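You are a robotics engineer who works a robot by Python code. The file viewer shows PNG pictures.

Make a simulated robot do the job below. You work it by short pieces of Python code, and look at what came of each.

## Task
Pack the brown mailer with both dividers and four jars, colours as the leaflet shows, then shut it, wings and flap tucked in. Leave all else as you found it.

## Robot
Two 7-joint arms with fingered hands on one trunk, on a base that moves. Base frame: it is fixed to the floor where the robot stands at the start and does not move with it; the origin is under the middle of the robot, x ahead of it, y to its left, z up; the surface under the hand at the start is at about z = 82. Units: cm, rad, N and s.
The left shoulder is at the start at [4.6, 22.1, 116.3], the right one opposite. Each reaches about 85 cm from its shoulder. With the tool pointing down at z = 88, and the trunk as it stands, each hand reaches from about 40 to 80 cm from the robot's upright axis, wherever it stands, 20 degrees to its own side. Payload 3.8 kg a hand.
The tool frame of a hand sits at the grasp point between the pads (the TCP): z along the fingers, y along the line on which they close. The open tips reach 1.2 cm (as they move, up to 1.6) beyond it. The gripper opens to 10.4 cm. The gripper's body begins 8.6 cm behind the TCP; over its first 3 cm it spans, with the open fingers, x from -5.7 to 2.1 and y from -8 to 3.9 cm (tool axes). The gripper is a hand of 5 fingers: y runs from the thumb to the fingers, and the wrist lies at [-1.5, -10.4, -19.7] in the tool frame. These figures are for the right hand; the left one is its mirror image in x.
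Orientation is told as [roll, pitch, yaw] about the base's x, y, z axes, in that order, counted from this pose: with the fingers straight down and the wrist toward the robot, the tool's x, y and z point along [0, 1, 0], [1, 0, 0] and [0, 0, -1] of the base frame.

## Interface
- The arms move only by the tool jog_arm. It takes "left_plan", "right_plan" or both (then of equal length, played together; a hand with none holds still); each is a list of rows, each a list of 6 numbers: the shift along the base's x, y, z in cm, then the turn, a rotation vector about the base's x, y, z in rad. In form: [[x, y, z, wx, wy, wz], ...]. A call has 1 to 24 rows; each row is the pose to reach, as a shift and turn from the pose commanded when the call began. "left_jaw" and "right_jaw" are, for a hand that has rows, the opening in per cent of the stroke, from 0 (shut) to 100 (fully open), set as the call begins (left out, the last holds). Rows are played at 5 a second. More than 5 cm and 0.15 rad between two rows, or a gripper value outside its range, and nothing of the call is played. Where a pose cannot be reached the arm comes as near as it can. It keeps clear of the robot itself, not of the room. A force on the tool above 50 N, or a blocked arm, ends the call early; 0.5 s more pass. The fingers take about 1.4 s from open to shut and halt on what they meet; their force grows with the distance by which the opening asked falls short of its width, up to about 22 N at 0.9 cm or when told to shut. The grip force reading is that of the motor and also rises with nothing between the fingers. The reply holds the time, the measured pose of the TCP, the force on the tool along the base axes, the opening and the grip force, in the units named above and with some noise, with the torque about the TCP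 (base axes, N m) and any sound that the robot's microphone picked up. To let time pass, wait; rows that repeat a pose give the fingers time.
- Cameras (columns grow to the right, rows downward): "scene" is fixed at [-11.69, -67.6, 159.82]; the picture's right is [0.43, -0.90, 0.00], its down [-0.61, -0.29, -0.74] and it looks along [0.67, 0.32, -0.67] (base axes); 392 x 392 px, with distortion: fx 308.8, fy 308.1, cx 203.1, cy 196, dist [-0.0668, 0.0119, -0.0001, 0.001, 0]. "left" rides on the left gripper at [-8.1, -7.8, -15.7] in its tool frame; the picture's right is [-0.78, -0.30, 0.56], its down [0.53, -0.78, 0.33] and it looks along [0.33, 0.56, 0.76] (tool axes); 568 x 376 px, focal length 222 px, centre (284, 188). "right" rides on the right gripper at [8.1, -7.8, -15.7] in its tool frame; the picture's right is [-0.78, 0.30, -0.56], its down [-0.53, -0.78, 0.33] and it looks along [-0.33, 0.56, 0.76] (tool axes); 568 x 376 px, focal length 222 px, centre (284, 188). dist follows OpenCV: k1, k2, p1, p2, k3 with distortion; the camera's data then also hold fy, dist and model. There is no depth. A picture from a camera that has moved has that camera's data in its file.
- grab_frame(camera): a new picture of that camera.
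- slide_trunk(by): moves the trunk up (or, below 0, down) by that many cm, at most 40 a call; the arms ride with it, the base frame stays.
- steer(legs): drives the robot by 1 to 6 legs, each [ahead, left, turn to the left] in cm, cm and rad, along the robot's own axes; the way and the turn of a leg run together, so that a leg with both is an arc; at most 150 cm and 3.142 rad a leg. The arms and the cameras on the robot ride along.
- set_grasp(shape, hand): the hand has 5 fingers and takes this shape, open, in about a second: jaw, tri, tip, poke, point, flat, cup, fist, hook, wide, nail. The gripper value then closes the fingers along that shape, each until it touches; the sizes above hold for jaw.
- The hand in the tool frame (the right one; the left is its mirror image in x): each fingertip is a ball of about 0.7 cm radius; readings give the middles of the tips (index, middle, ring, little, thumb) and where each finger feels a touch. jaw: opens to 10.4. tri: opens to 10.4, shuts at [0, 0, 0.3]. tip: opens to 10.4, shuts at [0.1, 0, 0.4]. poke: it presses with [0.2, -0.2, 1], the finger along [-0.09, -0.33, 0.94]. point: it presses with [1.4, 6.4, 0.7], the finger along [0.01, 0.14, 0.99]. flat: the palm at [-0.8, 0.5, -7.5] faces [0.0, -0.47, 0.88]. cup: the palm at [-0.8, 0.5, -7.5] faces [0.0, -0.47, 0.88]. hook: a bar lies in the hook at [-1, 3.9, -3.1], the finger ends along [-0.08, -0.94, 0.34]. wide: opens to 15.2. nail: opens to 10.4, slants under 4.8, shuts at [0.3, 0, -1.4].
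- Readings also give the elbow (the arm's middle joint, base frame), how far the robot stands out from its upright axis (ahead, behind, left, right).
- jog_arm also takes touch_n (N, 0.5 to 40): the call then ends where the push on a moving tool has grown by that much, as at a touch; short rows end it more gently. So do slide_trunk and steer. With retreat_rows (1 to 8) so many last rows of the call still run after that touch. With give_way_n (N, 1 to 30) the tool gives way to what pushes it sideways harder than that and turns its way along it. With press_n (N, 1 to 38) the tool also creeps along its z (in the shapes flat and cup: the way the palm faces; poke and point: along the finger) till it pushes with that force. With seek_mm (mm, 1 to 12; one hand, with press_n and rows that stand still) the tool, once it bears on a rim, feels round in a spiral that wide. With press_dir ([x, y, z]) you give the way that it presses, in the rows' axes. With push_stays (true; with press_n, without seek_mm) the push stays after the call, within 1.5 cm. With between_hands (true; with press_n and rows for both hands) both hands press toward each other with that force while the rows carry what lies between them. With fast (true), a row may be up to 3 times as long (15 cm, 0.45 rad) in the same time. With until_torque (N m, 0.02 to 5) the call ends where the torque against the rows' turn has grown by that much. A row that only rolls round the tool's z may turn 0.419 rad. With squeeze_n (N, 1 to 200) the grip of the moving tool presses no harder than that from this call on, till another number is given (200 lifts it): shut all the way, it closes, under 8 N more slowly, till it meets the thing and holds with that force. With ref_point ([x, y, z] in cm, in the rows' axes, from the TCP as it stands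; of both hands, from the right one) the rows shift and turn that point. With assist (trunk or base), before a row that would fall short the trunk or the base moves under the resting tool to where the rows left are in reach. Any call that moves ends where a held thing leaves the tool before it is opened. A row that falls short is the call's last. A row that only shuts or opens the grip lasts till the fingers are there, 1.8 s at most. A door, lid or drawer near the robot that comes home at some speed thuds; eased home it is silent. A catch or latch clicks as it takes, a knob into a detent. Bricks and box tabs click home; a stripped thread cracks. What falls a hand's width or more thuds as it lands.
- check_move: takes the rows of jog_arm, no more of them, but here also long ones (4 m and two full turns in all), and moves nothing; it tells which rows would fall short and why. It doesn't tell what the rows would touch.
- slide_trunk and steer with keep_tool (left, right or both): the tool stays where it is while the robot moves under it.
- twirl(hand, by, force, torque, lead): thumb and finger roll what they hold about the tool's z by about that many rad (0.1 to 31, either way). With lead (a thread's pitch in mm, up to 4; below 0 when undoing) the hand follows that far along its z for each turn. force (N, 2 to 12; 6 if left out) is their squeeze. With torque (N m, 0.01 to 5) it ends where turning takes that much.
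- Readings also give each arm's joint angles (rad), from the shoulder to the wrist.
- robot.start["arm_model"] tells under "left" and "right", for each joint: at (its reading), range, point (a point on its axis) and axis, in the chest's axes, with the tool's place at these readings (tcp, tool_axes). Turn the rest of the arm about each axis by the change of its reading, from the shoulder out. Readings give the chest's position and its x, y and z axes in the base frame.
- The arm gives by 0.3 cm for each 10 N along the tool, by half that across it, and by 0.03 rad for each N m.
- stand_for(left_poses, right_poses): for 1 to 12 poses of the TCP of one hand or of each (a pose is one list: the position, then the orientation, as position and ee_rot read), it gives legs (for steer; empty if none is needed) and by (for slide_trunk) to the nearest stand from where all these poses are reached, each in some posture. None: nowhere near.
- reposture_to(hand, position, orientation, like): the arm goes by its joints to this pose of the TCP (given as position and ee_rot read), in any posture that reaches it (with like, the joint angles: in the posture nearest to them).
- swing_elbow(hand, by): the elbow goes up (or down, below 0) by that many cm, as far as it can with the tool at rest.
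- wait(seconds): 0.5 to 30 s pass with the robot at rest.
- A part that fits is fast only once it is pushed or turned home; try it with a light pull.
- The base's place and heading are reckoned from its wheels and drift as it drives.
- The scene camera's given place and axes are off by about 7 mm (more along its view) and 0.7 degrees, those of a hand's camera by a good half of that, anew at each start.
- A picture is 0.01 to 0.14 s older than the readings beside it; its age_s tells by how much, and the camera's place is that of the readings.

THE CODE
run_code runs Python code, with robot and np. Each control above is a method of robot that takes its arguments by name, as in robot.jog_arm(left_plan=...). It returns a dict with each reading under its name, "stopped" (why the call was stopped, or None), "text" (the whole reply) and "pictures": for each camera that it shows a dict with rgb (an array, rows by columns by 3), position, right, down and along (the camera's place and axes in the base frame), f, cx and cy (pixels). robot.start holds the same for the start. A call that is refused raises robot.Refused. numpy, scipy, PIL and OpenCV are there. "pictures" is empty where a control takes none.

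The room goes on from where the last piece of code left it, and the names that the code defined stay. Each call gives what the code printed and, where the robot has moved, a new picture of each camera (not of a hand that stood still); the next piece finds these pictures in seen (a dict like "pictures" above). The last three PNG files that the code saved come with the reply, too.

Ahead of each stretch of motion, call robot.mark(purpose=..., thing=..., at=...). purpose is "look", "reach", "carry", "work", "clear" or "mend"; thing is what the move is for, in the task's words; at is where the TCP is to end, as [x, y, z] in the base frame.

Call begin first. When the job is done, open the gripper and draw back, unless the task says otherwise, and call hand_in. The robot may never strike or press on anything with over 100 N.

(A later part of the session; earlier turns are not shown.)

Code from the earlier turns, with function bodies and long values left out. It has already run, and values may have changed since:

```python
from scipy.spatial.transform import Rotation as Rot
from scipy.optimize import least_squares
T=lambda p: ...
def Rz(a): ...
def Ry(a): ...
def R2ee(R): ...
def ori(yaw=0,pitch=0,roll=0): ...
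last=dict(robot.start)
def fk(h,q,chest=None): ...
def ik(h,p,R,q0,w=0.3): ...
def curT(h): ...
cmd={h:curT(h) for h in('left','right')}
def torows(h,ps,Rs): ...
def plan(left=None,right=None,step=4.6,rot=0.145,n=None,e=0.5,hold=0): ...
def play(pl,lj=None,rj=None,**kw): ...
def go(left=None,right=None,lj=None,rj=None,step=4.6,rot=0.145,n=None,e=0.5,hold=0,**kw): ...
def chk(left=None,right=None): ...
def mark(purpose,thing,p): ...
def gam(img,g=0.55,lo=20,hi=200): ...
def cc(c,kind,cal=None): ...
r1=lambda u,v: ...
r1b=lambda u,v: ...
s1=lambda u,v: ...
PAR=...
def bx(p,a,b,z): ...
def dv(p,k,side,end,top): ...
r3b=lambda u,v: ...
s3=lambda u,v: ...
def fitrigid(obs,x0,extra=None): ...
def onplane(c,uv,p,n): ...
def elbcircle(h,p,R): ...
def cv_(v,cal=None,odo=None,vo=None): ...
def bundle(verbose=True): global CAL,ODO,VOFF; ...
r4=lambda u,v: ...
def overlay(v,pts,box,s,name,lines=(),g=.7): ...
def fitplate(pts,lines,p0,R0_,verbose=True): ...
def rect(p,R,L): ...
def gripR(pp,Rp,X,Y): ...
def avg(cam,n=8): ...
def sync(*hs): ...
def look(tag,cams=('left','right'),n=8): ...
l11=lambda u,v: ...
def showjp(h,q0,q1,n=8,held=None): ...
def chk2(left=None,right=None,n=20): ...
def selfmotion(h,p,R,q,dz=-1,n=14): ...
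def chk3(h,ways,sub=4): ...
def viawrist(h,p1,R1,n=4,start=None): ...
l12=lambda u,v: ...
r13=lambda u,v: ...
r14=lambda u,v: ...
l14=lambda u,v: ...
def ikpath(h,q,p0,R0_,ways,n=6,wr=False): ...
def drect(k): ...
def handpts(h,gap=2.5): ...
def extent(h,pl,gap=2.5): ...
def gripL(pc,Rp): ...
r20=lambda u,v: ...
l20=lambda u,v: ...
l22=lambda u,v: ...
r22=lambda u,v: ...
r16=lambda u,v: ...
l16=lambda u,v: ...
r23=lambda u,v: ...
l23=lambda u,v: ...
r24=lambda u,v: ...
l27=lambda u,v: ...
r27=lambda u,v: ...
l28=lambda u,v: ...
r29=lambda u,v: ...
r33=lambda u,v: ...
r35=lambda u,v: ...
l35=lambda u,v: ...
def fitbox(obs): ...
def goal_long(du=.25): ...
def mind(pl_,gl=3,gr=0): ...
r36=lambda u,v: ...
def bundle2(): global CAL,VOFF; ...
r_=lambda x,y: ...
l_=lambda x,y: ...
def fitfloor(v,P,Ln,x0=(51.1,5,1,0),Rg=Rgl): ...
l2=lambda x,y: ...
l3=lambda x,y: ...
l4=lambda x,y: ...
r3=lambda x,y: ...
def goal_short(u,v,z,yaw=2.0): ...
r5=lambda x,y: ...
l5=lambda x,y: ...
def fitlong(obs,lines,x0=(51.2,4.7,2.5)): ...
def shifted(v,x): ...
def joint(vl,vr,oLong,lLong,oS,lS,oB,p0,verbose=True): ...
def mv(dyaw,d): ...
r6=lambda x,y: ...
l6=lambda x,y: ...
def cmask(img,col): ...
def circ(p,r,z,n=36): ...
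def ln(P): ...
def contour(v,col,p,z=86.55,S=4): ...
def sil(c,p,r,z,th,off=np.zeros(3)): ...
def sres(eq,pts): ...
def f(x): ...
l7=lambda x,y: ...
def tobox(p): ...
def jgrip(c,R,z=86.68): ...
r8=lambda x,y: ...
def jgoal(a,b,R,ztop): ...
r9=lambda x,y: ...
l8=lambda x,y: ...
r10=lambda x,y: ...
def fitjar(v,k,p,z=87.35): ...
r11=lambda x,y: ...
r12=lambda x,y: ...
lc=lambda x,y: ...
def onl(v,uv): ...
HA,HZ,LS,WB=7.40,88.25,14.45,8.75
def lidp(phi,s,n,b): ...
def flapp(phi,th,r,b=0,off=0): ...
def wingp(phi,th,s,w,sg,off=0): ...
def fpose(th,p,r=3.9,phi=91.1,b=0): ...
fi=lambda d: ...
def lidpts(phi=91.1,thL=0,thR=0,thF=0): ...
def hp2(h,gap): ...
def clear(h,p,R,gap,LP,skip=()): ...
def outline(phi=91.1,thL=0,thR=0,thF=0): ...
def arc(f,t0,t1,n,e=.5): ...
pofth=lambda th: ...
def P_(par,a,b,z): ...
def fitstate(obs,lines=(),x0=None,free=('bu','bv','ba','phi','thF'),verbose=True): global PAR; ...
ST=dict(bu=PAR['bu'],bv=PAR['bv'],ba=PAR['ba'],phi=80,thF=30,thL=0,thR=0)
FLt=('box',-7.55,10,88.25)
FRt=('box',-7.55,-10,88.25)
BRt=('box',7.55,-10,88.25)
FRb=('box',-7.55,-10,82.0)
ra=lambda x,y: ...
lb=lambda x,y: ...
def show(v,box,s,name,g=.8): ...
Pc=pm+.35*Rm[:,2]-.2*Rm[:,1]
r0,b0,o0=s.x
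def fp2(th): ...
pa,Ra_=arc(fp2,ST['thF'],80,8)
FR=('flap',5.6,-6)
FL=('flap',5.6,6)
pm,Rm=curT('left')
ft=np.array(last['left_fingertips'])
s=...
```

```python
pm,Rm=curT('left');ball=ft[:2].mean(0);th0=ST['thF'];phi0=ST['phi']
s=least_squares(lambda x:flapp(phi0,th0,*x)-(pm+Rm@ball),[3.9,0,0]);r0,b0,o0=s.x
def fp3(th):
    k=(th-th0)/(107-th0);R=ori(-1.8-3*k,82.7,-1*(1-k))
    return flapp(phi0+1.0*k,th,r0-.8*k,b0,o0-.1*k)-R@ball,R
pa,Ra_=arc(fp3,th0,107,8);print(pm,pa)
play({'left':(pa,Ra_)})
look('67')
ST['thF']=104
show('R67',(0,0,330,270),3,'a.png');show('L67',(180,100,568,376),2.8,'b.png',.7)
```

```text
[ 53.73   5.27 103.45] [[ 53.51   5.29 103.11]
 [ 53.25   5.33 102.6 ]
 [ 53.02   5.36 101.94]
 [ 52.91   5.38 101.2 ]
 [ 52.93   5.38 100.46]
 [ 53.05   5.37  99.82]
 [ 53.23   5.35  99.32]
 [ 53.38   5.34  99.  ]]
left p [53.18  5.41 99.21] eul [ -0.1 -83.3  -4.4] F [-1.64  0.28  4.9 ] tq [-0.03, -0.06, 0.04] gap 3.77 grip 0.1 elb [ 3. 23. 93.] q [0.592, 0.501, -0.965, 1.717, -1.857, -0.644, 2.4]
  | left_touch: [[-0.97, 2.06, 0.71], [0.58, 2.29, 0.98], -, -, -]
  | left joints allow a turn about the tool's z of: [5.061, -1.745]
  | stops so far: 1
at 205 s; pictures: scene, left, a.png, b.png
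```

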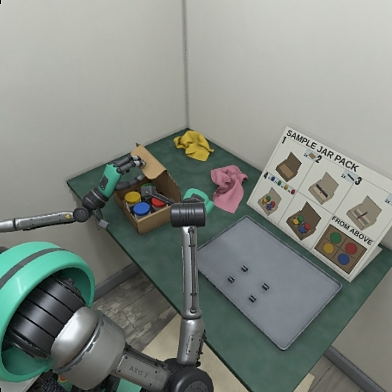

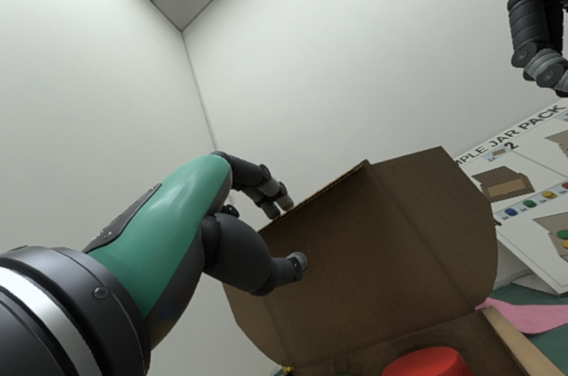

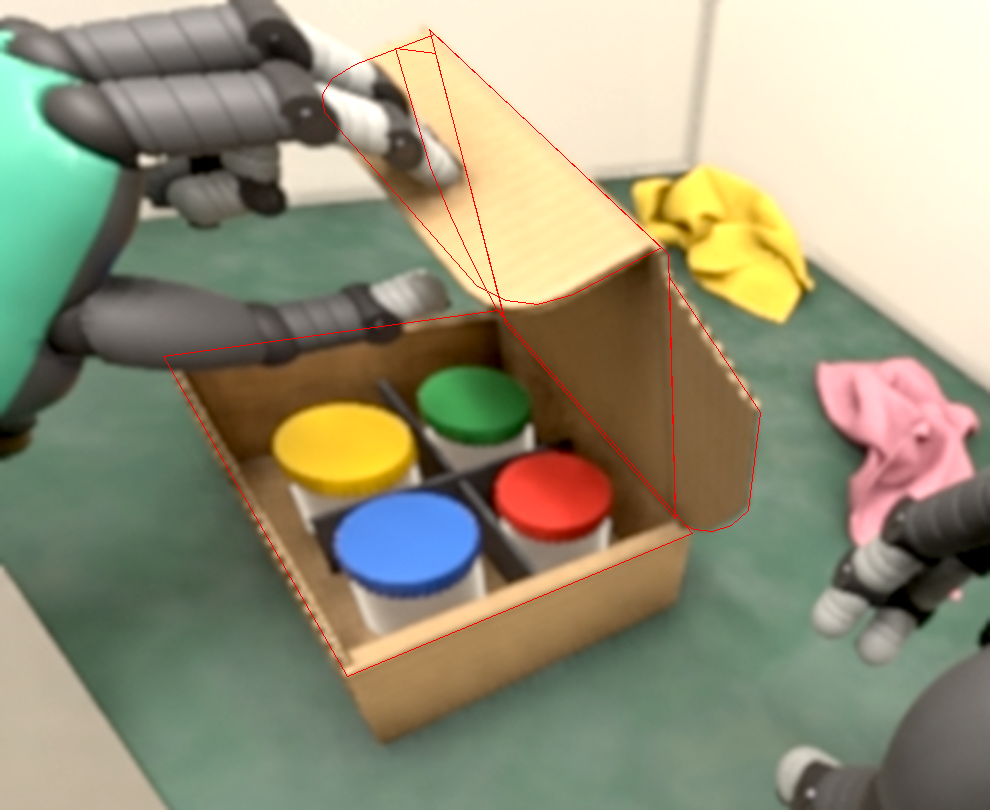

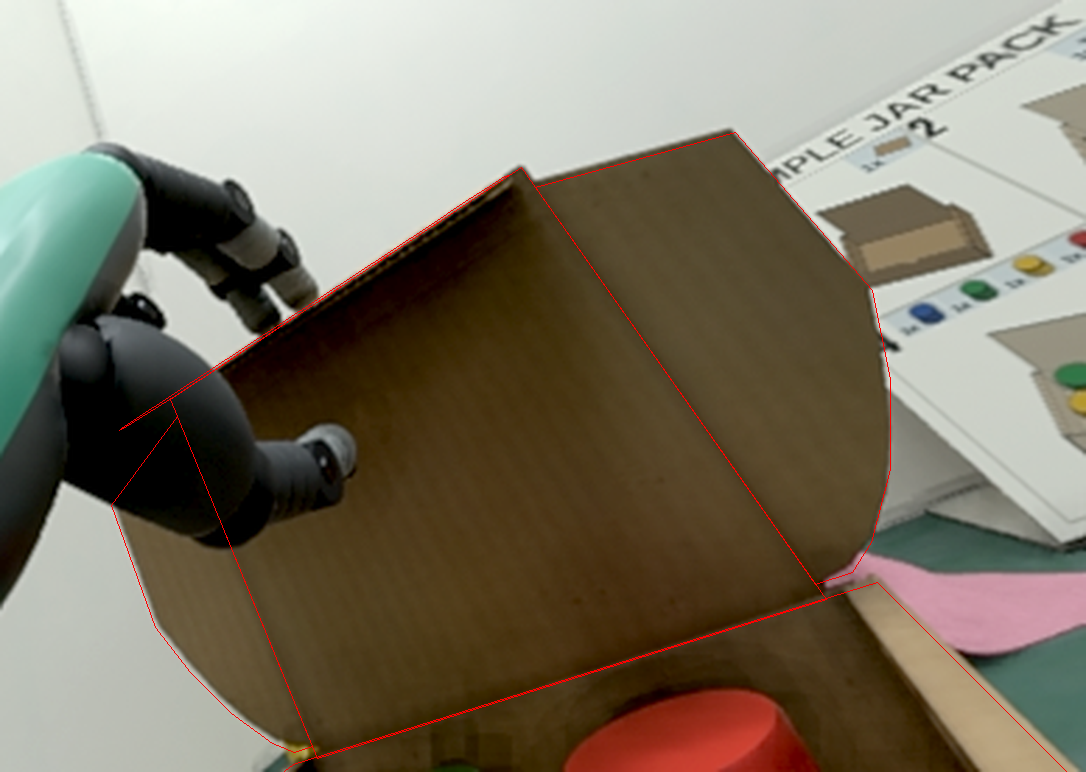

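```python
def wori(sg,psi,rho,phi): return Rz(PAR['ba'])@Ry(-(90-phi))@ori(sg*psi,0,-sg*rho)
def wpinch(sg,phi,th,psi,rho,s=10.2,w=3.8):
    R=wori(sg,psi,rho,phi);return wingp(phi,th,s,w,sg)-.35*R[:,2]+.1*R[:,1],R
def wpush(sg,phi,th,R,gap,s=10.2,w=3.6):
    return wingp(phi,th,s,w,sg,.85)-R@np.array([0,gap/2+.72,.38]),R
HS=(('left',1),('right',-1))
for rho in(42,50,58):
    W={}
    for h,sg in HS:
        q=np.array(last[h+'_joint angles']);p0,R0c=cmd[h]
        a,Ra_=wpinch(sg,85,0,8,rho);R1=wori(sg,56,rho,82)
        seq=[[(a-Ra_[:,2]*4,Ra_),(a,Ra_)],[wpinch(sg,84,35,38,rho),wpinch(sg,82,75,56,rho)],[wpush(sg,80,96,R1,4)],[wpush(sg,60,96,R1,4)],[wpush(sg,35,96,R1,4)]]
        W[h]=([w[-1][0] for w in seq],[w[-1][1] for w in seq])
        for ways,(phi,th,gap) in zip(seq,((85,0,.3),(82,75,.3),(80,96,4),(60,96,4),(35,96,4))):
            q,info=ikpath(h,q,p0,R0c,ways);p0,R0c=ways[-1]
            print(rho,h,q.round(1),fi(info),clear(h,p0,R0c,gap,lidpts(phi,th,th,68),('tip',)+(('ttip',) if gap<1 else())), 'wr',T(fk(h,q)[2][5]).round())
    print(mind(W,3,3))
```

```text
42 left [ 1.8  0.4 -2.1  0.8 -0.1  0.8  2.7] {'err': 0.01, 'tr': 9.1, 'ev': 33.0, 'ez': 95.0, 'j6': 0.03, 'mg': 0.26} (0.2, 'thumb', 'wl') wr [ 49.  32. 111.]
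42 left [ 2.2  0.5 -2.5  1.8  0.3 -0.5  3. ] {'err': 0.0, 'tr': 4.1, 'ev': 29.0, 'ez': 119.0, 'j6': 0.05, 'mg': 0.02} (-0.2, 'thumb', 'wl') wr [ 36.  17. 109.]
42 left [ 2.2  0.6 -2.4  1.9  0.3 -0.7  3. ] {'err': 0.0, 'tr': 0.3, 'ev': 28.0, 'ez': 127.0, 'j6': 0.56, 'mg': 0.02} (0.3, 'fing', 'wl') wr [ 34.  14. 109.]
42 left [ 2.2  0.7 -2.4  2.   0.2 -0.7  3. ] {'err': 0.0, 'tr': 0.4, 'ev': 30.0, 'ez': 125.0, 'j6': 0.66, 'mg': 0.02} (0.3, 'fing', 'wl') wr [ 31.  15. 106.]
42 left [ 2.   0.7 -2.4  2.   0.1 -0.8  3. ] {'err': 0.0, 'tr': 0.5, 'ev': 32.0, 'ez': 121.0, 'j6': 0.73, 'mg': 0.02} (-0.7, 'thumb', 'flap') wr [ 29.  15. 102.]
42 right [ 0.4  0.3 -0.2  2.2  0.1 -1.4  1.3] {'err': 0.0, 'tr': 2.8, 'ev': -38.0, 'ez': 90.0, 'j6': 1.38, 'mg': 0.21} (0.2, 'thumb', 'wr') wr [ 43. -19. 111.]
42 right [ 0.5 -0.  -0.6  1.9 -0.9 -1.9  1.9] {'err': 0.0, 'tr': 3.4, 'ev': -26.0, 'ez': 89.0, 'j6': 1.43, 'mg': 0.15} (-0.2, 'thumb', 'wr') wr [ 34.  -2. 109.]
42 right [ 0.5 -0.1 -0.7  1.9 -0.9 -1.9  2. ] {'err': 0.0, 'tr': 0.3, 'ev': -24.0, 'ez': 90.0, 'j6': 1.86, 'mg': 0.13} (0.3, 'fing', 'wr') wr [ 33.   1. 109.]
42 right [ 0.5 -0.1 -0.8  1.9 -1.  -1.9  2.1] {'err': 0.0, 'tr': 0.3, 'ev': -24.0, 'ez': 90.0, 'j6': 1.88, 'mg': 0.11} (0.3, 'fing', 'wr') wr [ 30.   2. 106.]
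42 right [ 0.4 -0.1 -0.8  1.9 -1.  -1.9  2.2] {'err': 0.0, 'tr': 0.4, 'ev': -25.0, 'ez': 89.0, 'j6': 1.87, 'mg': 0.12} (-0.7, 'thumb', 'flap') wr [ 28.   2. 102.]
[22.8  6.1  0.4  0.4  0.4]
50 left [ 1.6  0.4 -1.7  0.6 -0.4  0.9  2.8] {'err': 0.03, 'tr': 8.5, 'ev': 32.0, 'ez': 95.0, 'j6': 0.13, 'mg': 0.21} (0.2, 'thumb', 'wl') wr [ 49.  34. 109.]
50 left [ 2.   0.7 -2.2  1.8  0.1 -0.6  3. ] {'err': 0.0, 'tr': 4.7, 'ev': 31.0, 'ez': 114.0, 'j6': 0.03, 'mg': 0.02} (-0.2, 'thumb', 'wl') wr [ 35.  18. 107.]
50 left [ 2.   0.7 -2.2  1.9  0.1 -0.7  3. ] {'err': 0.0, 'tr': 0.3, 'ev': 32.0, 'ez': 121.0, 'j6': 0.59, 'mg': 0.02} (0.4, 'fing', 'wl') wr [ 33.  15. 106.]
50 left [ 1.9  0.8 -2.2  2.   0.  -0.7  3. ] {'err': 0.0, 'tr': 0.4, 'ev': 33.0, 'ez': 119.0, 'j6': 0.68, 'mg': 0.02} (0.4, 'fing', 'wl') wr [ 30.  16. 104.]
50 left [ 1.7  0.9 -2.1  2.  -0.1 -0.7  3. ] {'err': 0.0, 'tr': 0.5, 'ev': 34.0, 'ez': 116.0, 'j6': 0.72, 'mg': 0.02} (-0.3, 'thumb', 'flap') wr [ 28.  16. 100.]
50 right [ 0.3  0.3 -0.1  2.2  0.1 -1.2  1.2] {'err': 0.0, 'tr': 2.5, 'ev': -38.0, 'ez': 89.0, 'j6': 1.24, 'mg': 0.21} (0.2, 'thumb', 'wr') wr [ 42. -21. 109.]
50 right [ 0.3 -0.2 -0.6  2.  -1.1 -1.6  2. ] {'err': 0.0, 'tr': 3.6, 'ev': -25.0, 'ez': 88.0, 'j6': 1.26, 'mg': 0.24} (-0.2, 'thumb', 'wr') wr [ 33.  -2. 107.]
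50 right [ 0.4 -0.2 -0.6  1.9 -1.1 -1.6  2. ] {'err': 0.0, 'tr': 0.3, 'ev': -24.0, 'ez': 89.0, 'j6': 1.6, 'mg': 0.19} (0.4, 'fing', 'wr') wr [ 31.   1. 106.]
50 right [ 0.3 -0.2 -0.7  1.9 -1.2 -1.6  2.1] {'err': 0.0, 'tr': 0.3, 'ev': -24.0, 'ez': 88.0, 'j6': 1.63, 'mg': 0.19} (0.4, 'fing', 'wr') wr [ 29.   1. 104.]
50 right [ 0.2 -0.2 -0.8  1.9 -1.2 -1.6  2.2] {'err': 0.0, 'tr': 0.4, 'ev': -25.0, 'ez': 88.0, 'j6': 1.62, 'mg': 0.21} (-0.3, 'thumb', 'flap') wr [ 26.   1. 100.]
[22.8  8.9  3.3  3.3  3.3]
58 left [ 1.5  0.3 -1.3  0.4 -0.6  1.1  2.8] {'err': 0.55, 'tr': 8.4, 'ev': 32.0, 'ez': 95.0, 'j6': 0.06, 'mg': 0.16} (0.2, 'thumb', 'wl') wr [ 49.  35. 107.]
58 left [ 1.7  0.8 -1.9  1.8 -0.1 -0.6  3. ] {'err': 0.01, 'tr': 5.4, 'ev': 33.0, 'ez': 110.0, 'j6': 0.01, 'mg': 0.02} (-0.2, 'thumb', 'wl') wr [ 35.  19. 104.]
58 left [ 1.7  0.9 -1.9  1.9 -0.1 -0.7  3. ] {'err': 0.0, 'tr': 0.3, 'ev': 33.0, 'ez': 115.0, 'j6': 0.57, 'mg': 0.02} (0.5, 'fing', 'wl') wr [ 32.  16. 104.]
58 left [ 1.6  0.9 -1.9  2.  -0.2 -0.7  3. ] {'err': 0.0, 'tr': 0.4, 'ev': 34.0, 'ez': 113.0, 'j6': 0.65, 'mg': 0.02} (0.5, 'fing', 'wl') wr [ 30.  17. 101.]
58 left [ 1.4  1.  -1.8  2.  -0.3 -0.7  3. ] {'err': 0.0, 'tr': 0.6, 'ev': 34.0, 'ez': 109.0, 'j6': 0.66, 'mg': 0.02} (0.2, 'thumb', 'flap') wr [27. 17. 97.]
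58 right [ 0.2  0.2 -0.   2.2  0.2 -1.1  1.2] {'err': 0.0, 'tr': 2.5, 'ev': -36.0, 'ez': 88.0, 'j6': 1.07, 'mg': 0.21} (0.2, 'thumb', 'wr') wr [ 42. -22. 107.]
58 right [ 0.1 -0.4 -0.5  2.  -1.3 -1.2  2. ] {'err': 0.0, 'tr': 4.0, 'ev': -23.0, 'ez': 87.0, 'j6': 1.07, 'mg': 0.04} (-0.2, 'thumb', 'wr') wr [ 32.  -3. 104.]
58 right [ 0.1 -0.4 -0.5  1.9 -1.4 -1.3  2.1] {'err': 0.0, 'tr': 0.4, 'ev': -22.0, 'ez': 89.0, 'j6': 1.24, 'mg': 0.02} (0.5, 'fing', 'wr') wr [ 30.  -0. 104.]
58 right [ 0.1 -0.3 -0.6  1.9 -1.4 -1.3  2.2] {'err': 0.0, 'tr': 0.4, 'ev': -22.0, 'ez': 89.0, 'j6': 1.29, 'mg': 0.03} (0.5, 'fing', 'wr') wr [ 28.   0. 101.]
58 right [-0.  -0.3 -0.6  1.9 -1.5 -1.3  2.3] {'err': 0.0, 'tr': 0.4, 'ev': -24.0, 'ez': 89.0, 'j6': 1.31, 'mg': 0.06} (0.2, 'thumb', 'flap') wr [25.  0. 97.]
[22.8 11.6  6.   6.   6. ]
at 205 s; pictures: none, as the robot has not moved
```

```python
import itertools
pl0,Rl0=cmd['left']
rel=[(pl0+[-.1,0,3.5],Rl0),(pl0+[-3,1.5,5],ori(-3,72,-3))]
for rho,psi0,psi1 in((40,15,48),(40,22,48),(46,22,50),(34,18,44)):
    W={}
    for h,sg in HS:
        q=np.array(last[h+'_joint angles']);p0,R0c=cmd[h]
        a,Ra_=wpinch(sg,85,0,psi0,rho);R1=wori(sg,psi1,rho,82);R2=wori(sg,psi1-12,rho,72);R3=wori(sg,psi1-20,rho,65)
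        first=(rel+[((53,15,106),ori(8,35,-22))] if h=='left' else [])+[(a-Ra_[:,2]*4,Ra_),(a,Ra_)]
        seq=[first,[wpinch(sg,84,35,40,rho),wpinch(sg,82,65,psi1,rho)],[wpush(sg,80,96,R1,4)],[wpush(sg,60,96,R2,4)],[wpush(sg,35,96,R3,4)]]
        W[h]=([w[-1][0] for w in seq],[w[-1][1] for w in seq])
        for ways,(phi,th,gap) in zip(seq,((85,0,3.5),(82,65,.3),(80,96,4),(60,96,4),(35,96,4))):
            q,info=ikpath(h,q,p0,R0c,ways);p0,R0c=ways[-1];pts=fk(h,q)[2]
            print(rho,psi0,h,q.round(1),{k:float(info[k]) for k in('err','ev','j6','mg')},clear(h,p0,R0c,gap,lidpts(phi,th,th,68),('tip',)+(('ttip',) if gap<1 else())),'el',T(pts[3]).round(), 'wr',T(pts[5]).round())
    print(mind(W,3,3))
```

```text
40 15 left [ 1.5  0.5 -1.3  1.   1.9 -0.8  0.2] {'err': 0.01, 'ev': 34.0, 'j6': 0.43, 'mg': 0.44} (1.4, 'ttip', 'wl') el [ 14.  28. 111.] wr [ 47.  30. 112.]
40 15 left [ 1.4  0.8 -1.4  1.7  0.7 -0.7  1.8] {'err': 0.0, 'ev': 32.0, 'j6': 0.54, 'mg': 0.79} (-0.1, 'thumb', 'wl') el [  7.  32. 110.] wr [ 37.  20. 110.]
40 15 left [ 1.3  0.8 -1.3  1.9  0.6 -0.8  1.9] {'err': 0.0, 'ev': 33.0, 'j6': 0.73, 'mg': 0.64} (0.2, 'fing', 'wl') el [  6.  33. 109.] wr [ 35.  17. 109.]
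40 15 left [ 1.2  1.  -1.3  1.9  0.4 -0.4  1.9] {'err': 0.0, 'ev': 34.0, 'j6': 0.38, 'mg': 0.6} (0.1, 'fing', 'wl') el [  1.  34. 108.] wr [ 31.  21. 103.]
40 15 left [ 0.9  1.  -1.2  1.8  0.1 -0.1  1.8] {'err': 0.0, 'ev': 34.0, 'j6': 0.08, 'mg': 0.62} (-0.1, 'fing', 'wl') el [ -2.  33. 104.] wr [29. 24. 96.]
40 15 right [ 0.5  0.3 -0.3  2.2 -0.  -1.5  1.4] {'err': 0.0, 'ev': -37.0, 'j6': 1.39, 'mg': 0.19} (1.4, 'ttip', 'wr') el [ 26. -37.  90.] wr [ 42. -17. 112.]
40 15 right [ 0.5  0.1 -0.6  2.  -0.7 -1.8  1.8] {'err': 0.0, 'ev': -29.0, 'j6': 1.53, 'mg': 0.17} (-0.1, 'thumb', 'wr') el [ 25. -29.  90.] wr [ 35.  -4. 110.]
40 15 right [ 0.5 -0.  -0.7  2.  -0.8 -1.9  1.9] {'err': 0.0, 'ev': -27.0, 'j6': 1.84, 'mg': 0.14} (0.2, 'fing', 'wr') el [ 24. -27.  90.] wr [ 33.  -1. 109.]
40 15 right [ 0.4  0.2 -0.9  2.1 -0.8 -1.7  2. ] {'err': 0.0, 'ev': -28.0, 'j6': 1.67, 'mg': 0.17} (0.1, 'fing', 'wr') el [ 23. -34.  89.] wr [ 28.  -4. 103.]
40 15 right [ 0.3  0.3 -1.   2.1 -0.9 -1.5  2.1] {'err': 0.0, 'ev': -34.0, 'j6': 1.52, 'mg': 0.36} (-0.1, 'fing', 'wr') el [ 22. -39.  89.] wr [25. -7. 96.]
[22.2  9.1  2.6  7.5 10.9]
40 22 left [ 1.5  0.6 -1.3  1.1  1.8 -0.7  0.4] {'err': 0.01, 'ev': 34.0, 'j6': 0.43, 'mg': 0.44} (1.3, 'ttip', 'wl') el [ 13.  29. 111.] wr [ 46.  28. 111.]
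40 22 left [ 1.4  0.8 -1.4  1.7  0.7 -0.7  1.8] {'err': 0.0, 'ev': 32.0, 'j6': 0.54, 'mg': 0.79} (-0.1, 'thumb', 'wl') el [  7.  32. 110.] wr [ 37.  20. 110.]
40 22 left [ 1.3  0.8 -1.3  1.9  0.6 -0.8  1.9] {'err': 0.0, 'ev': 33.0, 'j6': 0.72, 'mg': 0.64} (0.2, 'fing', 'wl') el [  6.  33. 109.] wr [ 35.  17. 109.]
40 22 left [ 1.2  1.  -1.3  1.9  0.4 -0.4  1.9] {'err': 0.0, 'ev': 34.0, 'j6': 0.38, 'mg': 0.6} (0.1, 'fing', 'wl') el [  1.  34. 108.] wr [ 31.  21. 103.]
40 22 left [ 0.9  1.  -1.2  1.8  0.1 -0.1  1.8] {'err': 0.0, 'ev': 34.0, 'j6': 0.08, 'mg': 0.62} (-0.1, 'fing', 'wl') el [ -2.  33. 104.] wr [29. 24. 96.]
40 22 right [ 0.5  0.3 -0.3  2.2 -0.2 -1.6  1.5] {'err': 0.0, 'ev': -36.0, 'j6': 1.39, 'mg': 0.17} (1.3, 'ttip', 'wr') el [ 26. -36.  90.] wr [ 41. -15. 111.]
40 22 right [ 0.5  0.1 -0.6  2.  -0.7 -1.8  1.9] {'err': 0.0, 'ev': -29.0, 'j6': 1.59, 'mg': 0.17} (-0.1, 'thumb', 'wr') el [ 25. -29.  90.] wr [ 35.  -4. 110.]
40 22 right [ 0.5 -0.  -0.7  2.  -0.8 -1.9  1.9] {'err': 0.0, 'ev': -27.0, 'j6': 1.84, 'mg': 0.14} (0.2, 'fing', 'wr') el [ 24. -27.  90.] wr [ 33.  -1. 109.]
40 22 right [ 0.4  0.2 -0.9  2.1 -0.8 -1.7  2. ] {'err': 0.0, 'ev': -28.0, 'j6': 1.68, 'mg': 0.17} (0.1, 'fing', 'wr') el [ 23. -34.  89.] wr [ 28.  -4. 103.]
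40 22 right [ 0.3  0.3 -1.   2.1 -0.9 -1.5  2.1] {'err': 0.0, 'ev': -34.0, 'j6': 1.52, 'mg': 0.36} (-0.1, 'fing', 'wr') el [ 22. -39.  89.] wr [25. -7. 96.]
[21.7  9.1  2.6  7.5 10.9]
46 22 left [ 1.4  0.6 -1.3  1.1  1.9 -0.7  0.3] {'err': 0.01, 'ev': 34.0, 'j6': 0.41, 'mg': 0.44} (1.3, 'ttip', 'wl') el [ 12.  29. 110.] wr [ 45.  30. 110.]
46 22 left [ 1.3  0.8 -1.3  1.7  0.6 -0.7  1.9] {'err': 0.01, 'ev': 32.0, 'j6': 0.45, 'mg': 0.77} (-0.1, 'thumb', 'wl') el [  6.  32. 108.] wr [ 37.  20. 108.]
46 22 left [ 1.2  0.9 -1.2  1.9  0.5 -0.7  2. ] {'err': 0.0, 'ev': 32.0, 'j6': 0.67, 'mg': 0.62} (0.3, 'fing', 'wl') el [  5.  32. 107.] wr [ 34.  17. 108.]
46 22 left [ 1.   1.  -1.2  1.9  0.3 -0.3  1.9] {'err': 0.0, 'ev': 33.0, 'j6': 0.3, 'mg': 0.61} (0.2, 'fing', 'wl') el [ -0.  33. 105.] wr [ 30.  22. 101.]
46 22 left [ 0.7  1.  -1.   1.8  0.1  0.   1.9] {'err': 0.0, 'ev': 33.0, 'j6': 0.01, 'mg': 0.64} (0.0, 'fing', 'wl') el [ -3.  32. 102.] wr [29. 25. 95.]
46 22 right [ 0.4  0.2 -0.3  2.2 -0.2 -1.4  1.5] {'err': 0.0, 'ev': -35.0, 'j6': 1.37, 'mg': 0.15} (1.3, 'ttip', 'wr') el [ 24. -35.  89.] wr [ 40. -16. 110.]
46 22 right [ 0.4 -0.  -0.6  2.  -0.9 -1.7  1.9] {'err': 0.0, 'ev': -28.0, 'j6': 1.44, 'mg': 0.31} (-0.1, 'thumb', 'wr') el [ 21. -28.  89.] wr [ 34.  -5. 108.]
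46 22 right [ 0.4 -0.1 -0.7  2.  -1.  -1.7  1.9] {'err': 0.0, 'ev': -26.0, 'j6': 1.69, 'mg': 0.29} (0.3, 'fing', 'wr') el [ 21. -26.  89.] wr [ 32.  -1. 108.]
46 22 right [ 0.3  0.1 -0.8  2.1 -1.  -1.5  2. ] {'err': 0.0, 'ev': -27.0, 'j6': 1.52, 'mg': 0.32} (0.2, 'fing', 'wr') el [ 19. -34.  88.] wr [ 27.  -5. 101.]
46 22 right [ 0.2  0.3 -0.9  2.1 -1.1 -1.4  2.2] {'err': 0.0, 'ev': -35.0, 'j6': 1.37, 'mg': 0.42} (0.0, 'fing', 'wr') el [ 18. -39.  88.] wr [25. -7. 95.]
[21.7 11.   4.4  9.7 11.7]
34 18 left [ 1.5  0.6 -1.3  1.1  1.7 -0.7  0.4] {'err': 0.01, 'ev': 34.0, 'j6': 0.43, 'mg': 0.44} (1.3, 'ttip', 'wl') el [ 14.  29. 112.] wr [ 47.  28. 113.]
34 18 left [ 1.5  0.8 -1.4  1.7  0.8 -0.7  1.6] {'err': 0.0, 'ev': 32.0, 'j6': 0.63, 'mg': 0.82} (-0.2, 'thumb', 'wl') el [  8.  32. 112.] wr [ 38.  20. 111.]
34 18 left [ 1.5  0.8 -1.4  1.8  0.7 -0.8  1.8] {'err': 0.0, 'ev': 33.0, 'j6': 0.75, 'mg': 0.67} (0.1, 'fing', 'wl') el [  7.  33. 111.] wr [ 36.  17. 111.]
34 18 left [ 1.3  1.  -1.4  1.9  0.5 -0.4  1.7] {'err': 0.0, 'ev': 34.0, 'j6': 0.42, 'mg': 0.61} (-0.1, 'fing', 'wl') el [  2.  34. 110.] wr [ 31.  21. 105.]
34 18 left [ 1.1  1.  -1.3  1.8  0.3 -0.1  1.7] {'err': 0.0, 'ev': 34.0, 'j6': 0.14, 'mg': 0.62} (-0.2, 'fing', 'wl') el [ -1.  34. 106.] wr [29. 24. 98.]
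34 18 right [ 0.6  0.3 -0.4  2.1 -0.1 -1.6  1.4] {'err': 0.0, 'ev': -36.0, 'j6': 1.41, 'mg': 0.19} (1.3, 'ttip', 'wr') el [ 29. -36.  92.] wr [ 42. -14. 113.]
34 18 right [ 0.6  0.1 -0.6  2.  -0.6 -1.9  1.8] {'err': 0.0, 'ev': -30.0, 'j6': 1.68, 'mg': 0.08} (-0.2, 'thumb', 'wr') el [ 28. -30.  91.] wr [ 36.  -5. 111.]
34 18 right [ 0.6  0.  -0.7  2.  -0.6 -2.   1.8] {'err': 0.0, 'ev': -27.0, 'j6': 1.94, 'mg': 0.04} (0.1, 'fing', 'wr') el [ 27. -27.  92.] wr [ 33.  -1. 111.]
34 18 right [ 0.5  0.2 -0.9  2.1 -0.7 -1.8  1.9] {'err': 0.0, 'ev': -28.0, 'j6': 1.78, 'mg': 0.07} (-0.1, 'fing', 'wr') el [ 26. -34.  90.] wr [ 29.  -4. 105.]
34 18 right [ 0.4  0.4 -1.   2.1 -0.8 -1.6  2. ] {'err': 0.0, 'ev': -35.0, 'j6': 1.62, 'mg': 0.25} (-0.2, 'fing', 'wr') el [ 25. -38.  90.] wr [26. -7. 98.]
[19.8  7.5  1.3  5.8  8.9]
at 205 s; pictures: none, as the robot has not moved
```

```python
def swing(h,q,p,R,dz):
    z0=T(fk(h,q)[2][3])[2]
    for i in range(400):
        r0=fk(h,q);J=[]
        for j in range(7):
            dq=np.zeros(7);dq[j]=1e-4;r1=fk(h,q+dq);J.append(np.r_[(r1[0]-r0[0])/30,Rot.from_matrix(r1[1]@r0[1].T).as_rotvec()]/1e-4)
        nv=np.linalg.svd(np.array(J).T)[2][-1];z=T(r0[2][3])[2];d=T(fk(h,q+nv*.01)[2][3])[2]-z
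        if (z-z0-dz)*np.sign(dz)>0 or abs(d)<1e-3: break
        q,err=ik(h,p,R,q+nv*.02*np.sign(d*dz))
    return q
rho,psi0,psi1=46,22,50;h,sg='left',1
a,Ra_=wpinch(sg,85,0,psi0,rho);R1=wori(sg,psi1,rho,82);R2=wori(sg,psi1-8,rho,78);R3=wori(sg,psi1-16,rho,74)
for dz in(0,-6,-11):
    q=np.array(last[h+'_joint angles']);p0,R0c=cmd[h]
    ways=rel+[((53,13,106),ori(8,35,-22))]
    q,info=ikpath(h,q,p0,R0c,ways);p0,R0c=ways[-1];print(dz,'via',q.round(1),fi(info),T(fk(h,q)[2][3]).round())
    if dz: q=swing(h,q,np.array(p0,float),R0c,dz);print(' swung',q.round(1),T(fk(h,q)[2][3]).round())
    seq=[[(a-Ra_[:,2]*4,Ra_)],[(a,Ra_)],[wpinch(sg,84,35,40,rho),wpinch(sg,82,65,psi1,rho)],[wpush(sg,80,96,R1,4)],[wpush(sg,60,96,R2,4)],[wpush(sg,38,96,R3,4)]]
    for ways,(phi,th,gap) in zip(seq,((85,0,3.5),(85,0,3.5),(82,65,.3),(80,96,4),(60,96,4),(38,96,4))):
        q,info=ikpath(h,q,np.array(p0,float),R0c,ways);p0,R0c=ways[-1];pts=fk(h,q)[2]
        print('  ',q.round(1),{k:float(info[k]) for k in('err','ev','j6','mg')},clear(h,p0,R0c,gap,lidpts(phi,th,th,68),('tip','fing')+(('ttip',) if gap<1 else())),'el',T(pts[3]).round(), 'wr',T(pts[5]).round())
```

```text
0 via [ 1.4  0.9 -1.3  1.9  0.6 -0.5  1.2] {'err': 0.0, 'tr': 6.6, 'ev': 34.0, 'ez': 93.0, 'j6': 0.43, 'mg': 0.43} [  4.  34. 112.]
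   [ 1.4  0.6 -1.2  1.1  1.9 -0.8  0.3] {'err': 0.01, 'ev': 34.0, 'j6': 0.45, 'mg': 0.69} (2.6, 'ttip', 'wl') el [ 12.  30. 110.] wr [ 44.  32. 113.]
   [ 1.4  0.6 -1.2  1.1  1.8 -0.7  0.3] {'err': 0.0, 'ev': 30.0, 'j6': 0.68, 'mg': 0.98} (1.3, 'ttip', 'wl') el [ 12.  29. 109.] wr [ 45.  30. 110.]
   [ 1.2  0.8 -1.2  1.7  0.6 -0.7  1.8] {'err': 0.0, 'ev': 32.0, 'j6': 0.48, 'mg': 0.77} (-0.1, 'thumb', 'wl') el [  6.  32. 107.] wr [ 37.  20. 108.]
   [ 1.2  0.8 -1.2  1.9  0.5 -0.8  1.9] {'err': 0.0, 'ev': 32.0, 'j6': 0.69, 'mg': 0.62} (2.7, 'ttip', 'wl') el [  5.  32. 106.] wr [ 34.  17. 108.]
   [ 1.1  1.  -1.2  1.9  0.4 -0.5  1.9] {'err': 0.0, 'ev': 33.0, 'j6': 0.48, 'mg': 0.59} (2.4, 'ttip', 'wl') el [  1.  33. 106.] wr [ 31.  20. 104.]
   [ 1.   1.  -1.2  1.9  0.4 -0.2  1.8] {'err': 0.0, 'ev': 33.0, 'j6': 0.2, 'mg': 0.59} (1.3, 'thumb', 'flap') el [ -1.  33. 105.] wr [29. 23. 99.]
-6 via [ 1.4  0.9 -1.3  1.9  0.6 -0.5  1.2] {'err': 0.0, 'tr': 6.6, 'ev': 34.0, 'ez': 93.0, 'j6': 0.43, 'mg': 0.43} [  4.  34. 112.]
 swung [ 1.1  0.8 -0.9  1.9  0.7 -0.7  0.9] [  4.  32. 106.]
   [ 1.3  0.5 -0.8  1.1  1.6 -0.9  0.3] {'err': 0.0, 'ev': 32.0, 'j6': 0.64, 'mg': 0.69} (2.6, 'ttip', 'wl') el [ 12.  28. 107.] wr [ 44.  32. 113.]
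   [ 1.2  0.5 -0.9  1.1  1.6 -0.8  0.3] {'err': 0.0, 'ev': 28.0, 'j6': 0.83, 'mg': 0.91} (1.3, 'ttip', 'wl') el [ 13.  27. 105.] wr [ 45.  30. 110.]
   [ 0.9  0.7 -0.8  1.7  0.6 -0.8  1.5] {'err': 0.0, 'ev': 30.0, 'j6': 0.69, 'mg': 0.77} (-0.1, 'thumb', 'wl') el [  6.  29. 101.] wr [ 37.  20. 108.]
   [ 0.9  0.7 -0.8  1.9  0.5 -0.9  1.6] {'err': 0.0, 'ev': 29.0, 'j6': 0.8, 'mg': 0.62} (2.7, 'ttip', 'wl') el [  4.  29. 100.] wr [ 34.  17. 108.]
   [ 0.8  0.9 -0.8  1.9  0.6 -0.6  1.5] {'err': 0.0, 'ev': 31.0, 'j6': 0.58, 'mg': 0.59} (2.4, 'ttip', 'wl') el [ -0.  31. 101.] wr [ 31.  20. 104.]
   [ 0.8  1.  -1.   1.9  0.7 -0.3  1.4] {'err': 0.0, 'ev': 32.0, 'j6': 0.26, 'mg': 0.59} (1.3, 'thumb', 'flap') el [ -2.  32. 102.] wr [29. 23. 99.]
-11 via [ 1.4  0.9 -1.3  1.9  0.6 -0.5  1.2] {'err': 0.0, 'tr': 6.6, 'ev': 34.0, 'ez': 93.0, 'j6': 0.43, 'mg': 0.43} [  4.  34. 112.]
 swung [ 0.9  0.7 -0.6  1.9  0.7 -0.8  0.6] [  5.  29. 101.]
   [ 1.1  0.4 -0.6  1.1  1.4 -1.   0.3] {'err': 0.0, 'ev': 29.0, 'j6': 0.8, 'mg': 0.69} (2.6, 'ttip', 'wl') el [ 13.  26. 104.] wr [ 44.  32. 113.]
   [ 1.1  0.4 -0.6  1.1  1.4 -1.   0.3] {'err': 0.0, 'ev': 26.0, 'j6': 0.96, 'mg': 0.8} (1.3, 'ttip', 'wl') el [ 13.  25. 103.] wr [ 45.  30. 110.]
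   [ 0.8  0.5 -0.6  1.7  0.5 -0.9  1.3] {'err': 0.0, 'ev': 26.0, 'j6': 0.85, 'mg': 0.77} (-0.1, 'thumb', 'wl') el [ 6. 25. 96.] wr [ 37.  20. 108.]
   [ 0.7  0.5 -0.6  1.9  0.4 -1.   1.4] {'err': 0.0, 'ev': 25.0, 'j6': 0.91, 'mg': 0.62} (2.7, 'ttip', 'wl') el [ 4. 24. 95.] wr [ 34.  17. 108.]
   [ 0.6  0.7 -0.5  1.9  0.6 -0.7  1.2] {'err': 0.0, 'ev': 27.0, 'j6': 0.7, 'mg': 0.59} (2.4, 'ttip', 'wl') el [-0. 27. 95.] wr [ 31.  20. 104.]
   [ 0.5  0.8 -0.7  1.9  0.9 -0.4  1. ] {'err': 0.0, 'ev': 29.0, 'j6': 0.4, 'mg': 0.59} (1.3, 'thumb', 'flap') el [-3. 29. 98.] wr [29. 23. 99.]
at 205 s; pictures: none, as the robot has not moved
```

```python
res=[]
for vp,vo in itertools.product(((52,12,104),(51,18,103),(53,20,104),(50,16,100)),((5,40,0),(5,20,0),(25,30,-10),(-15,30,-15),(20,10,-20),(35,40,-25),(40,55,-20),(5,45,15))):
    q=np.array(last[h+'_joint angles']);p0,R0c=cmd[h]
    ways=rel+[(vp,ori(*vo)),(a-Ra_[:,2]*4,Ra_),(a,Ra_)]
    q,info=ikpath(h,q,p0,R0c,ways,n=5);el=T(fk(h,q)[2][3]).round()
    res.append((el[2],info['ev'],float(info['j6']),float(info['tr']),vp,vo,el.tolist(),q.round(1).tolist()))
for r in sorted(res)[:10]: print(r)
```

```text
(np.float64(103.0), 29, 0.44, 10.3, (52, 12, 104), (40, 55, -20), [14.0, 25.0, 103.0], [1.1, 0.4, -0.6, 1.1, 1.3, -1.0, 0.3])
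(np.float64(103.0), 29, 0.44, 10.6, (52, 12, 104), (25, 30, -10), [13.0, 25.0, 103.0], [1.1, 0.4, -0.6, 1.1, 1.4, -1.0, 0.3])
(np.float64(103.0), 30, 0.44, 10.5, (52, 12, 104), (5, 45, 15), [13.0, 25.0, 103.0], [1.1, 0.4, -0.6, 1.1, 1.4, -0.9, 0.3])
(np.float64(104.0), 30, 0.44, 10.2, (50, 16, 100), (40, 55, -20), [13.0, 26.0, 104.0], [1.1, 0.4, -0.7, 1.1, 1.4, -0.9, 0.3])
(np.float64(104.0), 30, 0.44, 10.3, (52, 12, 104), (35, 40, -25), [13.0, 26.0, 104.0], [1.1, 0.4, -0.7, 1.1, 1.4, -0.9, 0.3])
(np.float64(104.0), 31, 0.44, 10.0, (53, 20, 104), (40, 55, -20), [13.0, 26.0, 104.0], [1.2, 0.4, -0.7, 1.1, 1.4, -0.9, 0.3])
(np.float64(104.0), 31, 0.44, 10.1, (51, 18, 103), (40, 55, -20), [13.0, 26.0, 104.0], [1.1, 0.4, -0.7, 1.1, 1.4, -0.9, 0.3])
(np.float64(104.0), 31, 0.44, 10.4, (50, 16, 100), (5, 45, 15), [13.0, 26.0, 104.0], [1.2, 0.5, -0.7, 1.1, 1.4, -0.9, 0.3])
(np.float64(104.0), 31, 0.44, 10.4, (50, 16, 100), (25, 30, -10), [13.0, 26.0, 104.0], [1.1, 0.4, -0.7, 1.1, 1.4, -0.9, 0.3])
(np.float64(104.0), 31, 0.44, 10.4, (51, 18, 103), (25, 30, -10), [13.0, 26.0, 104.0], [1.2, 0.4, -0.7, 1.1, 1.4, -0.9, 0.3])
at 205 s; pictures: none, as the robot has not moved
```

```python
pl0,Rl0=cmd['left'];pm,Rm=curT('left');ft=np.array(last['left_fingertips']);ball=ft[:2].mean(0)
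def fp4(k):
    R=ori(-4.5+3*k,83-6*k,0);return flapp(82+3.5*k,106-50*k,3.9+.7*k,b0,.8)-R@ball,R
print(fp4(0)[0],pm,fp4(1)[0])
RHO,PSI0,PSI1=46,22,50
aL,RaL=wpinch(1,86,0,PSI0,RHO);aR,RaR=wpinch(-1,86,0,PSI0,RHO)
e1=fp4(1)[0]
waysL=[fp4(.5),fp4(1),(e1+[-3.2,1.5,.8],ori(6,68,-3)),((50.5,14,104),ori(30,45,-15)),((54,21,103),ori(25,20,-33)),(aL-RaL[:,2]*4,RaL)]
plL=plan(left=waysL,e=.6);n=len(plL['left'][0]);k=n-11
plR=plan(right=[(aR-RaR[:,2]*4,RaR)],n=11);pr0,Rr0=cmd['right'];print(n,len(plR['right'][0]))
PL={'left':plL['left'],'right':(np.array([pr0]*k+list(plR['right'][0])),[Rr0]*k+list(plR['right'][1]))}
print(mind(PL,3.7,3.5))
LP=lidpts(86,0,0,68)
for i in range(n): print(PL['left'][0][i],clear('left',PL['left'][0][i],PL['left'][1][i],3.7,LP),PL['right'][0][i],clear('right',PL['right'][0][i],PL['right'][1][i],3.5,LP))
for h in('left','right'):
    q,info=ikpath(h,np.array(last[h+'_joint angles']),*cmd[h],list(zip(*PL[h])),n=1);print(h,q,fi(info),T(fk(h,q)[2][3]).round(),T(fk(h,q)[2][5]).round())
extent('left',PL,3.7)
print(robot.check_move(**{h+'_plan':torows(h,*PL[h]) for h in PL})['text'].split('\n')[0])
```

```text
[53.31  5.41 99.28] [53.18  5.41 99.21] [ 54.2    5.25 103.27]
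17 11
[19.4 18.5 18.7 18.6 17.7 17.3 17.1 17.5 20.4 23.5 26.1 27.7 28.7 29.2 28.3 27.5 26.8]
[ 53.3    5.38 100.57] (-0.6, 'fing', 'flap') [ 52. -18.  98.] (6.4, 'fing', 'wr')
[ 53.93   5.29 102.74] (0.3, 'tip', 'flap') [ 52. -18.  98.] (6.4, 'fing', 'wr')
[ 53.38   5.51 103.71] (1.0, 'tip', 'flap') [ 52. -18.  98.] (6.4, 'fing', 'wr')
[ 51.09   6.59 104.07] (1.4, 'tip', 'flap') [ 52. -18.  98.] (6.4, 'fing', 'wr')
[ 50.8    8.02 104.07] (1.5, 'tip', 'flap') [ 52. -18.  98.] (6.4, 'fing', 'wr')
[ 50.62  10.02 104.05] (1.5, 'tip', 'flap') [ 52. -18.  98.] (6.4, 'fing', 'wr')
[ 50.52  12.29 104.03] (1.5, 'tip', 'flap') [ 52.23 -17.57  98.19] (6.0, 'fing', 'wr')
[ 50.51  14.39 103.99] (1.5, 'tip', 'flap') [ 52.54 -17.    98.44] (5.6, 'fing', 'wr')
[ 50.95  16.65 103.85] (2.6, 'tip', 'flap') [ 52.91 -16.3   98.75] (5.2, 'fing', 'wr')
[ 51.84  18.87 103.6 ] (4.5, 'tip', 'flap') [ 53.35 -15.49  99.1 ] (4.5, 'tip', 'wr')
[ 52.95  20.46 103.29] (6.1, 'ttip', 'flap') [ 53.81 -14.62  99.49] (3.8, 'tip', 'wr')
[ 54.05  21.   102.98] (5.3, 'tip', 'wl') [ 54.29 -13.73  99.88] (3.1, 'tip', 'wr')
[ 55.24  20.99 102.64] (4.1, 'tip', 'wl') [ 54.76 -12.86 100.26] (2.6, 'tip', 'wr')
[ 56.54  20.92 102.27] (3.1, 'tip', 'wl') [ 55.19 -12.05 100.62] (2.2, 'tip', 'wr')
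[ 57.78  20.79 101.91] (2.3, 'tip', 'wl') [ 55.57 -11.34 100.92] (2.0, 'tip', 'wr')
[ 58.85  20.61 101.6 ] (2.0, 'tip', 'wl') [ 55.88 -10.77 101.18] (1.9, 'tip', 'wr')
[ 59.67  20.43 101.36] (2.0, 'tip', 'wl') [ 56.11 -10.34 101.36] (1.9, 'tip', 'wr')
left [ 1.19  0.45 -0.63  1.08  1.42 -1.01  0.32] {'err': 0.01, 'tr': 9.8, 'ev': 31.0, 'ez': 92.0, 'j6': 0.5, 'mg': 0.36} [ 13.  26. 105.] [ 45.  32. 113.]
right [ 0.38  0.25 -0.23  2.3  -0.12 -1.53  1.44] {'err': 0.0, 'tr': 3.2, 'ev': -36.0, 'ez': 89.0, 'j6': 1.37, 'mg': 0.16} [ 24. -36.  89.] [ 39. -19. 113.]
left n 17 max u near lid 63.2 max v 37.2 min z 88.7
every row is in reach
at 205 s; pictures: scene
```

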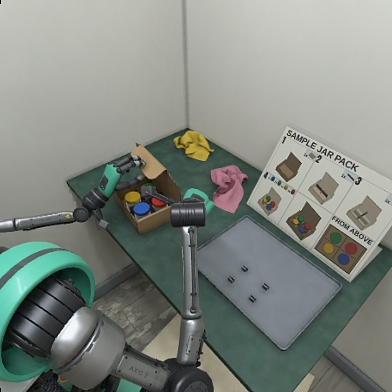

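```python
pa,Ra_=arc(fp4,0,1,4,.3)
keep=cmd['left'];cmd['left']=(pa[-1],Ra_[-1]);plL=plan(left=waysL[2:],e=.5);cmd['left']=keep
pL_=np.r_[pa,plL['left'][0]];RL_=list(Ra_)+list(plL['left'][1]);n=len(pL_);k=n-11;print(n)
PL={'left':(pL_,RL_),'right':(np.array([pr0]*k+list(plR['right'][0])),[Rr0]*k+list(plR['right'][1]))}
assert mind(PL,3.7,3.5).min()>5
mark('reach','wings',pL_[-1])
play(PL)
look('68')
ST.update(phi=86,thF=68)
show('R68',(0,0,568,376),2,'a.png');show('L68',(0,0,568,376),2,'b.png',.7)
```

```text
19
left p [ 59.66  20.47 101.47] eul [-47.4  -3.8  15.4] F [0.22 0.75 0.1 ] tq [-0.04, 0.02, -0.01] gap 3.8 grip 0.1 elb [ 14.  26. 104.] q [1.154, 0.417, -0.545, 1.093, 1.347, -1.058, 0.319]
right p [ 56.08 -10.4  101.24] eul [ 47.6  -4.  -28.9] F [0.18 0.08 0.7 ] tq [0.0, 0.03, 0.0] gap 3.24 grip 0.1 elb [ 24. -36.  89.] q [0.382, 0.253, -0.236, 2.307, -0.127, -1.534, 1.443]
  | left joints allow a turn about the tool's z of: [0.698, -1.396]
  | right joints allow a turn about the tool's z of: [0.698, -1.571]
  | stops so far: 1
at 209 s; pictures: scene, right, left, a.png, b.png
```

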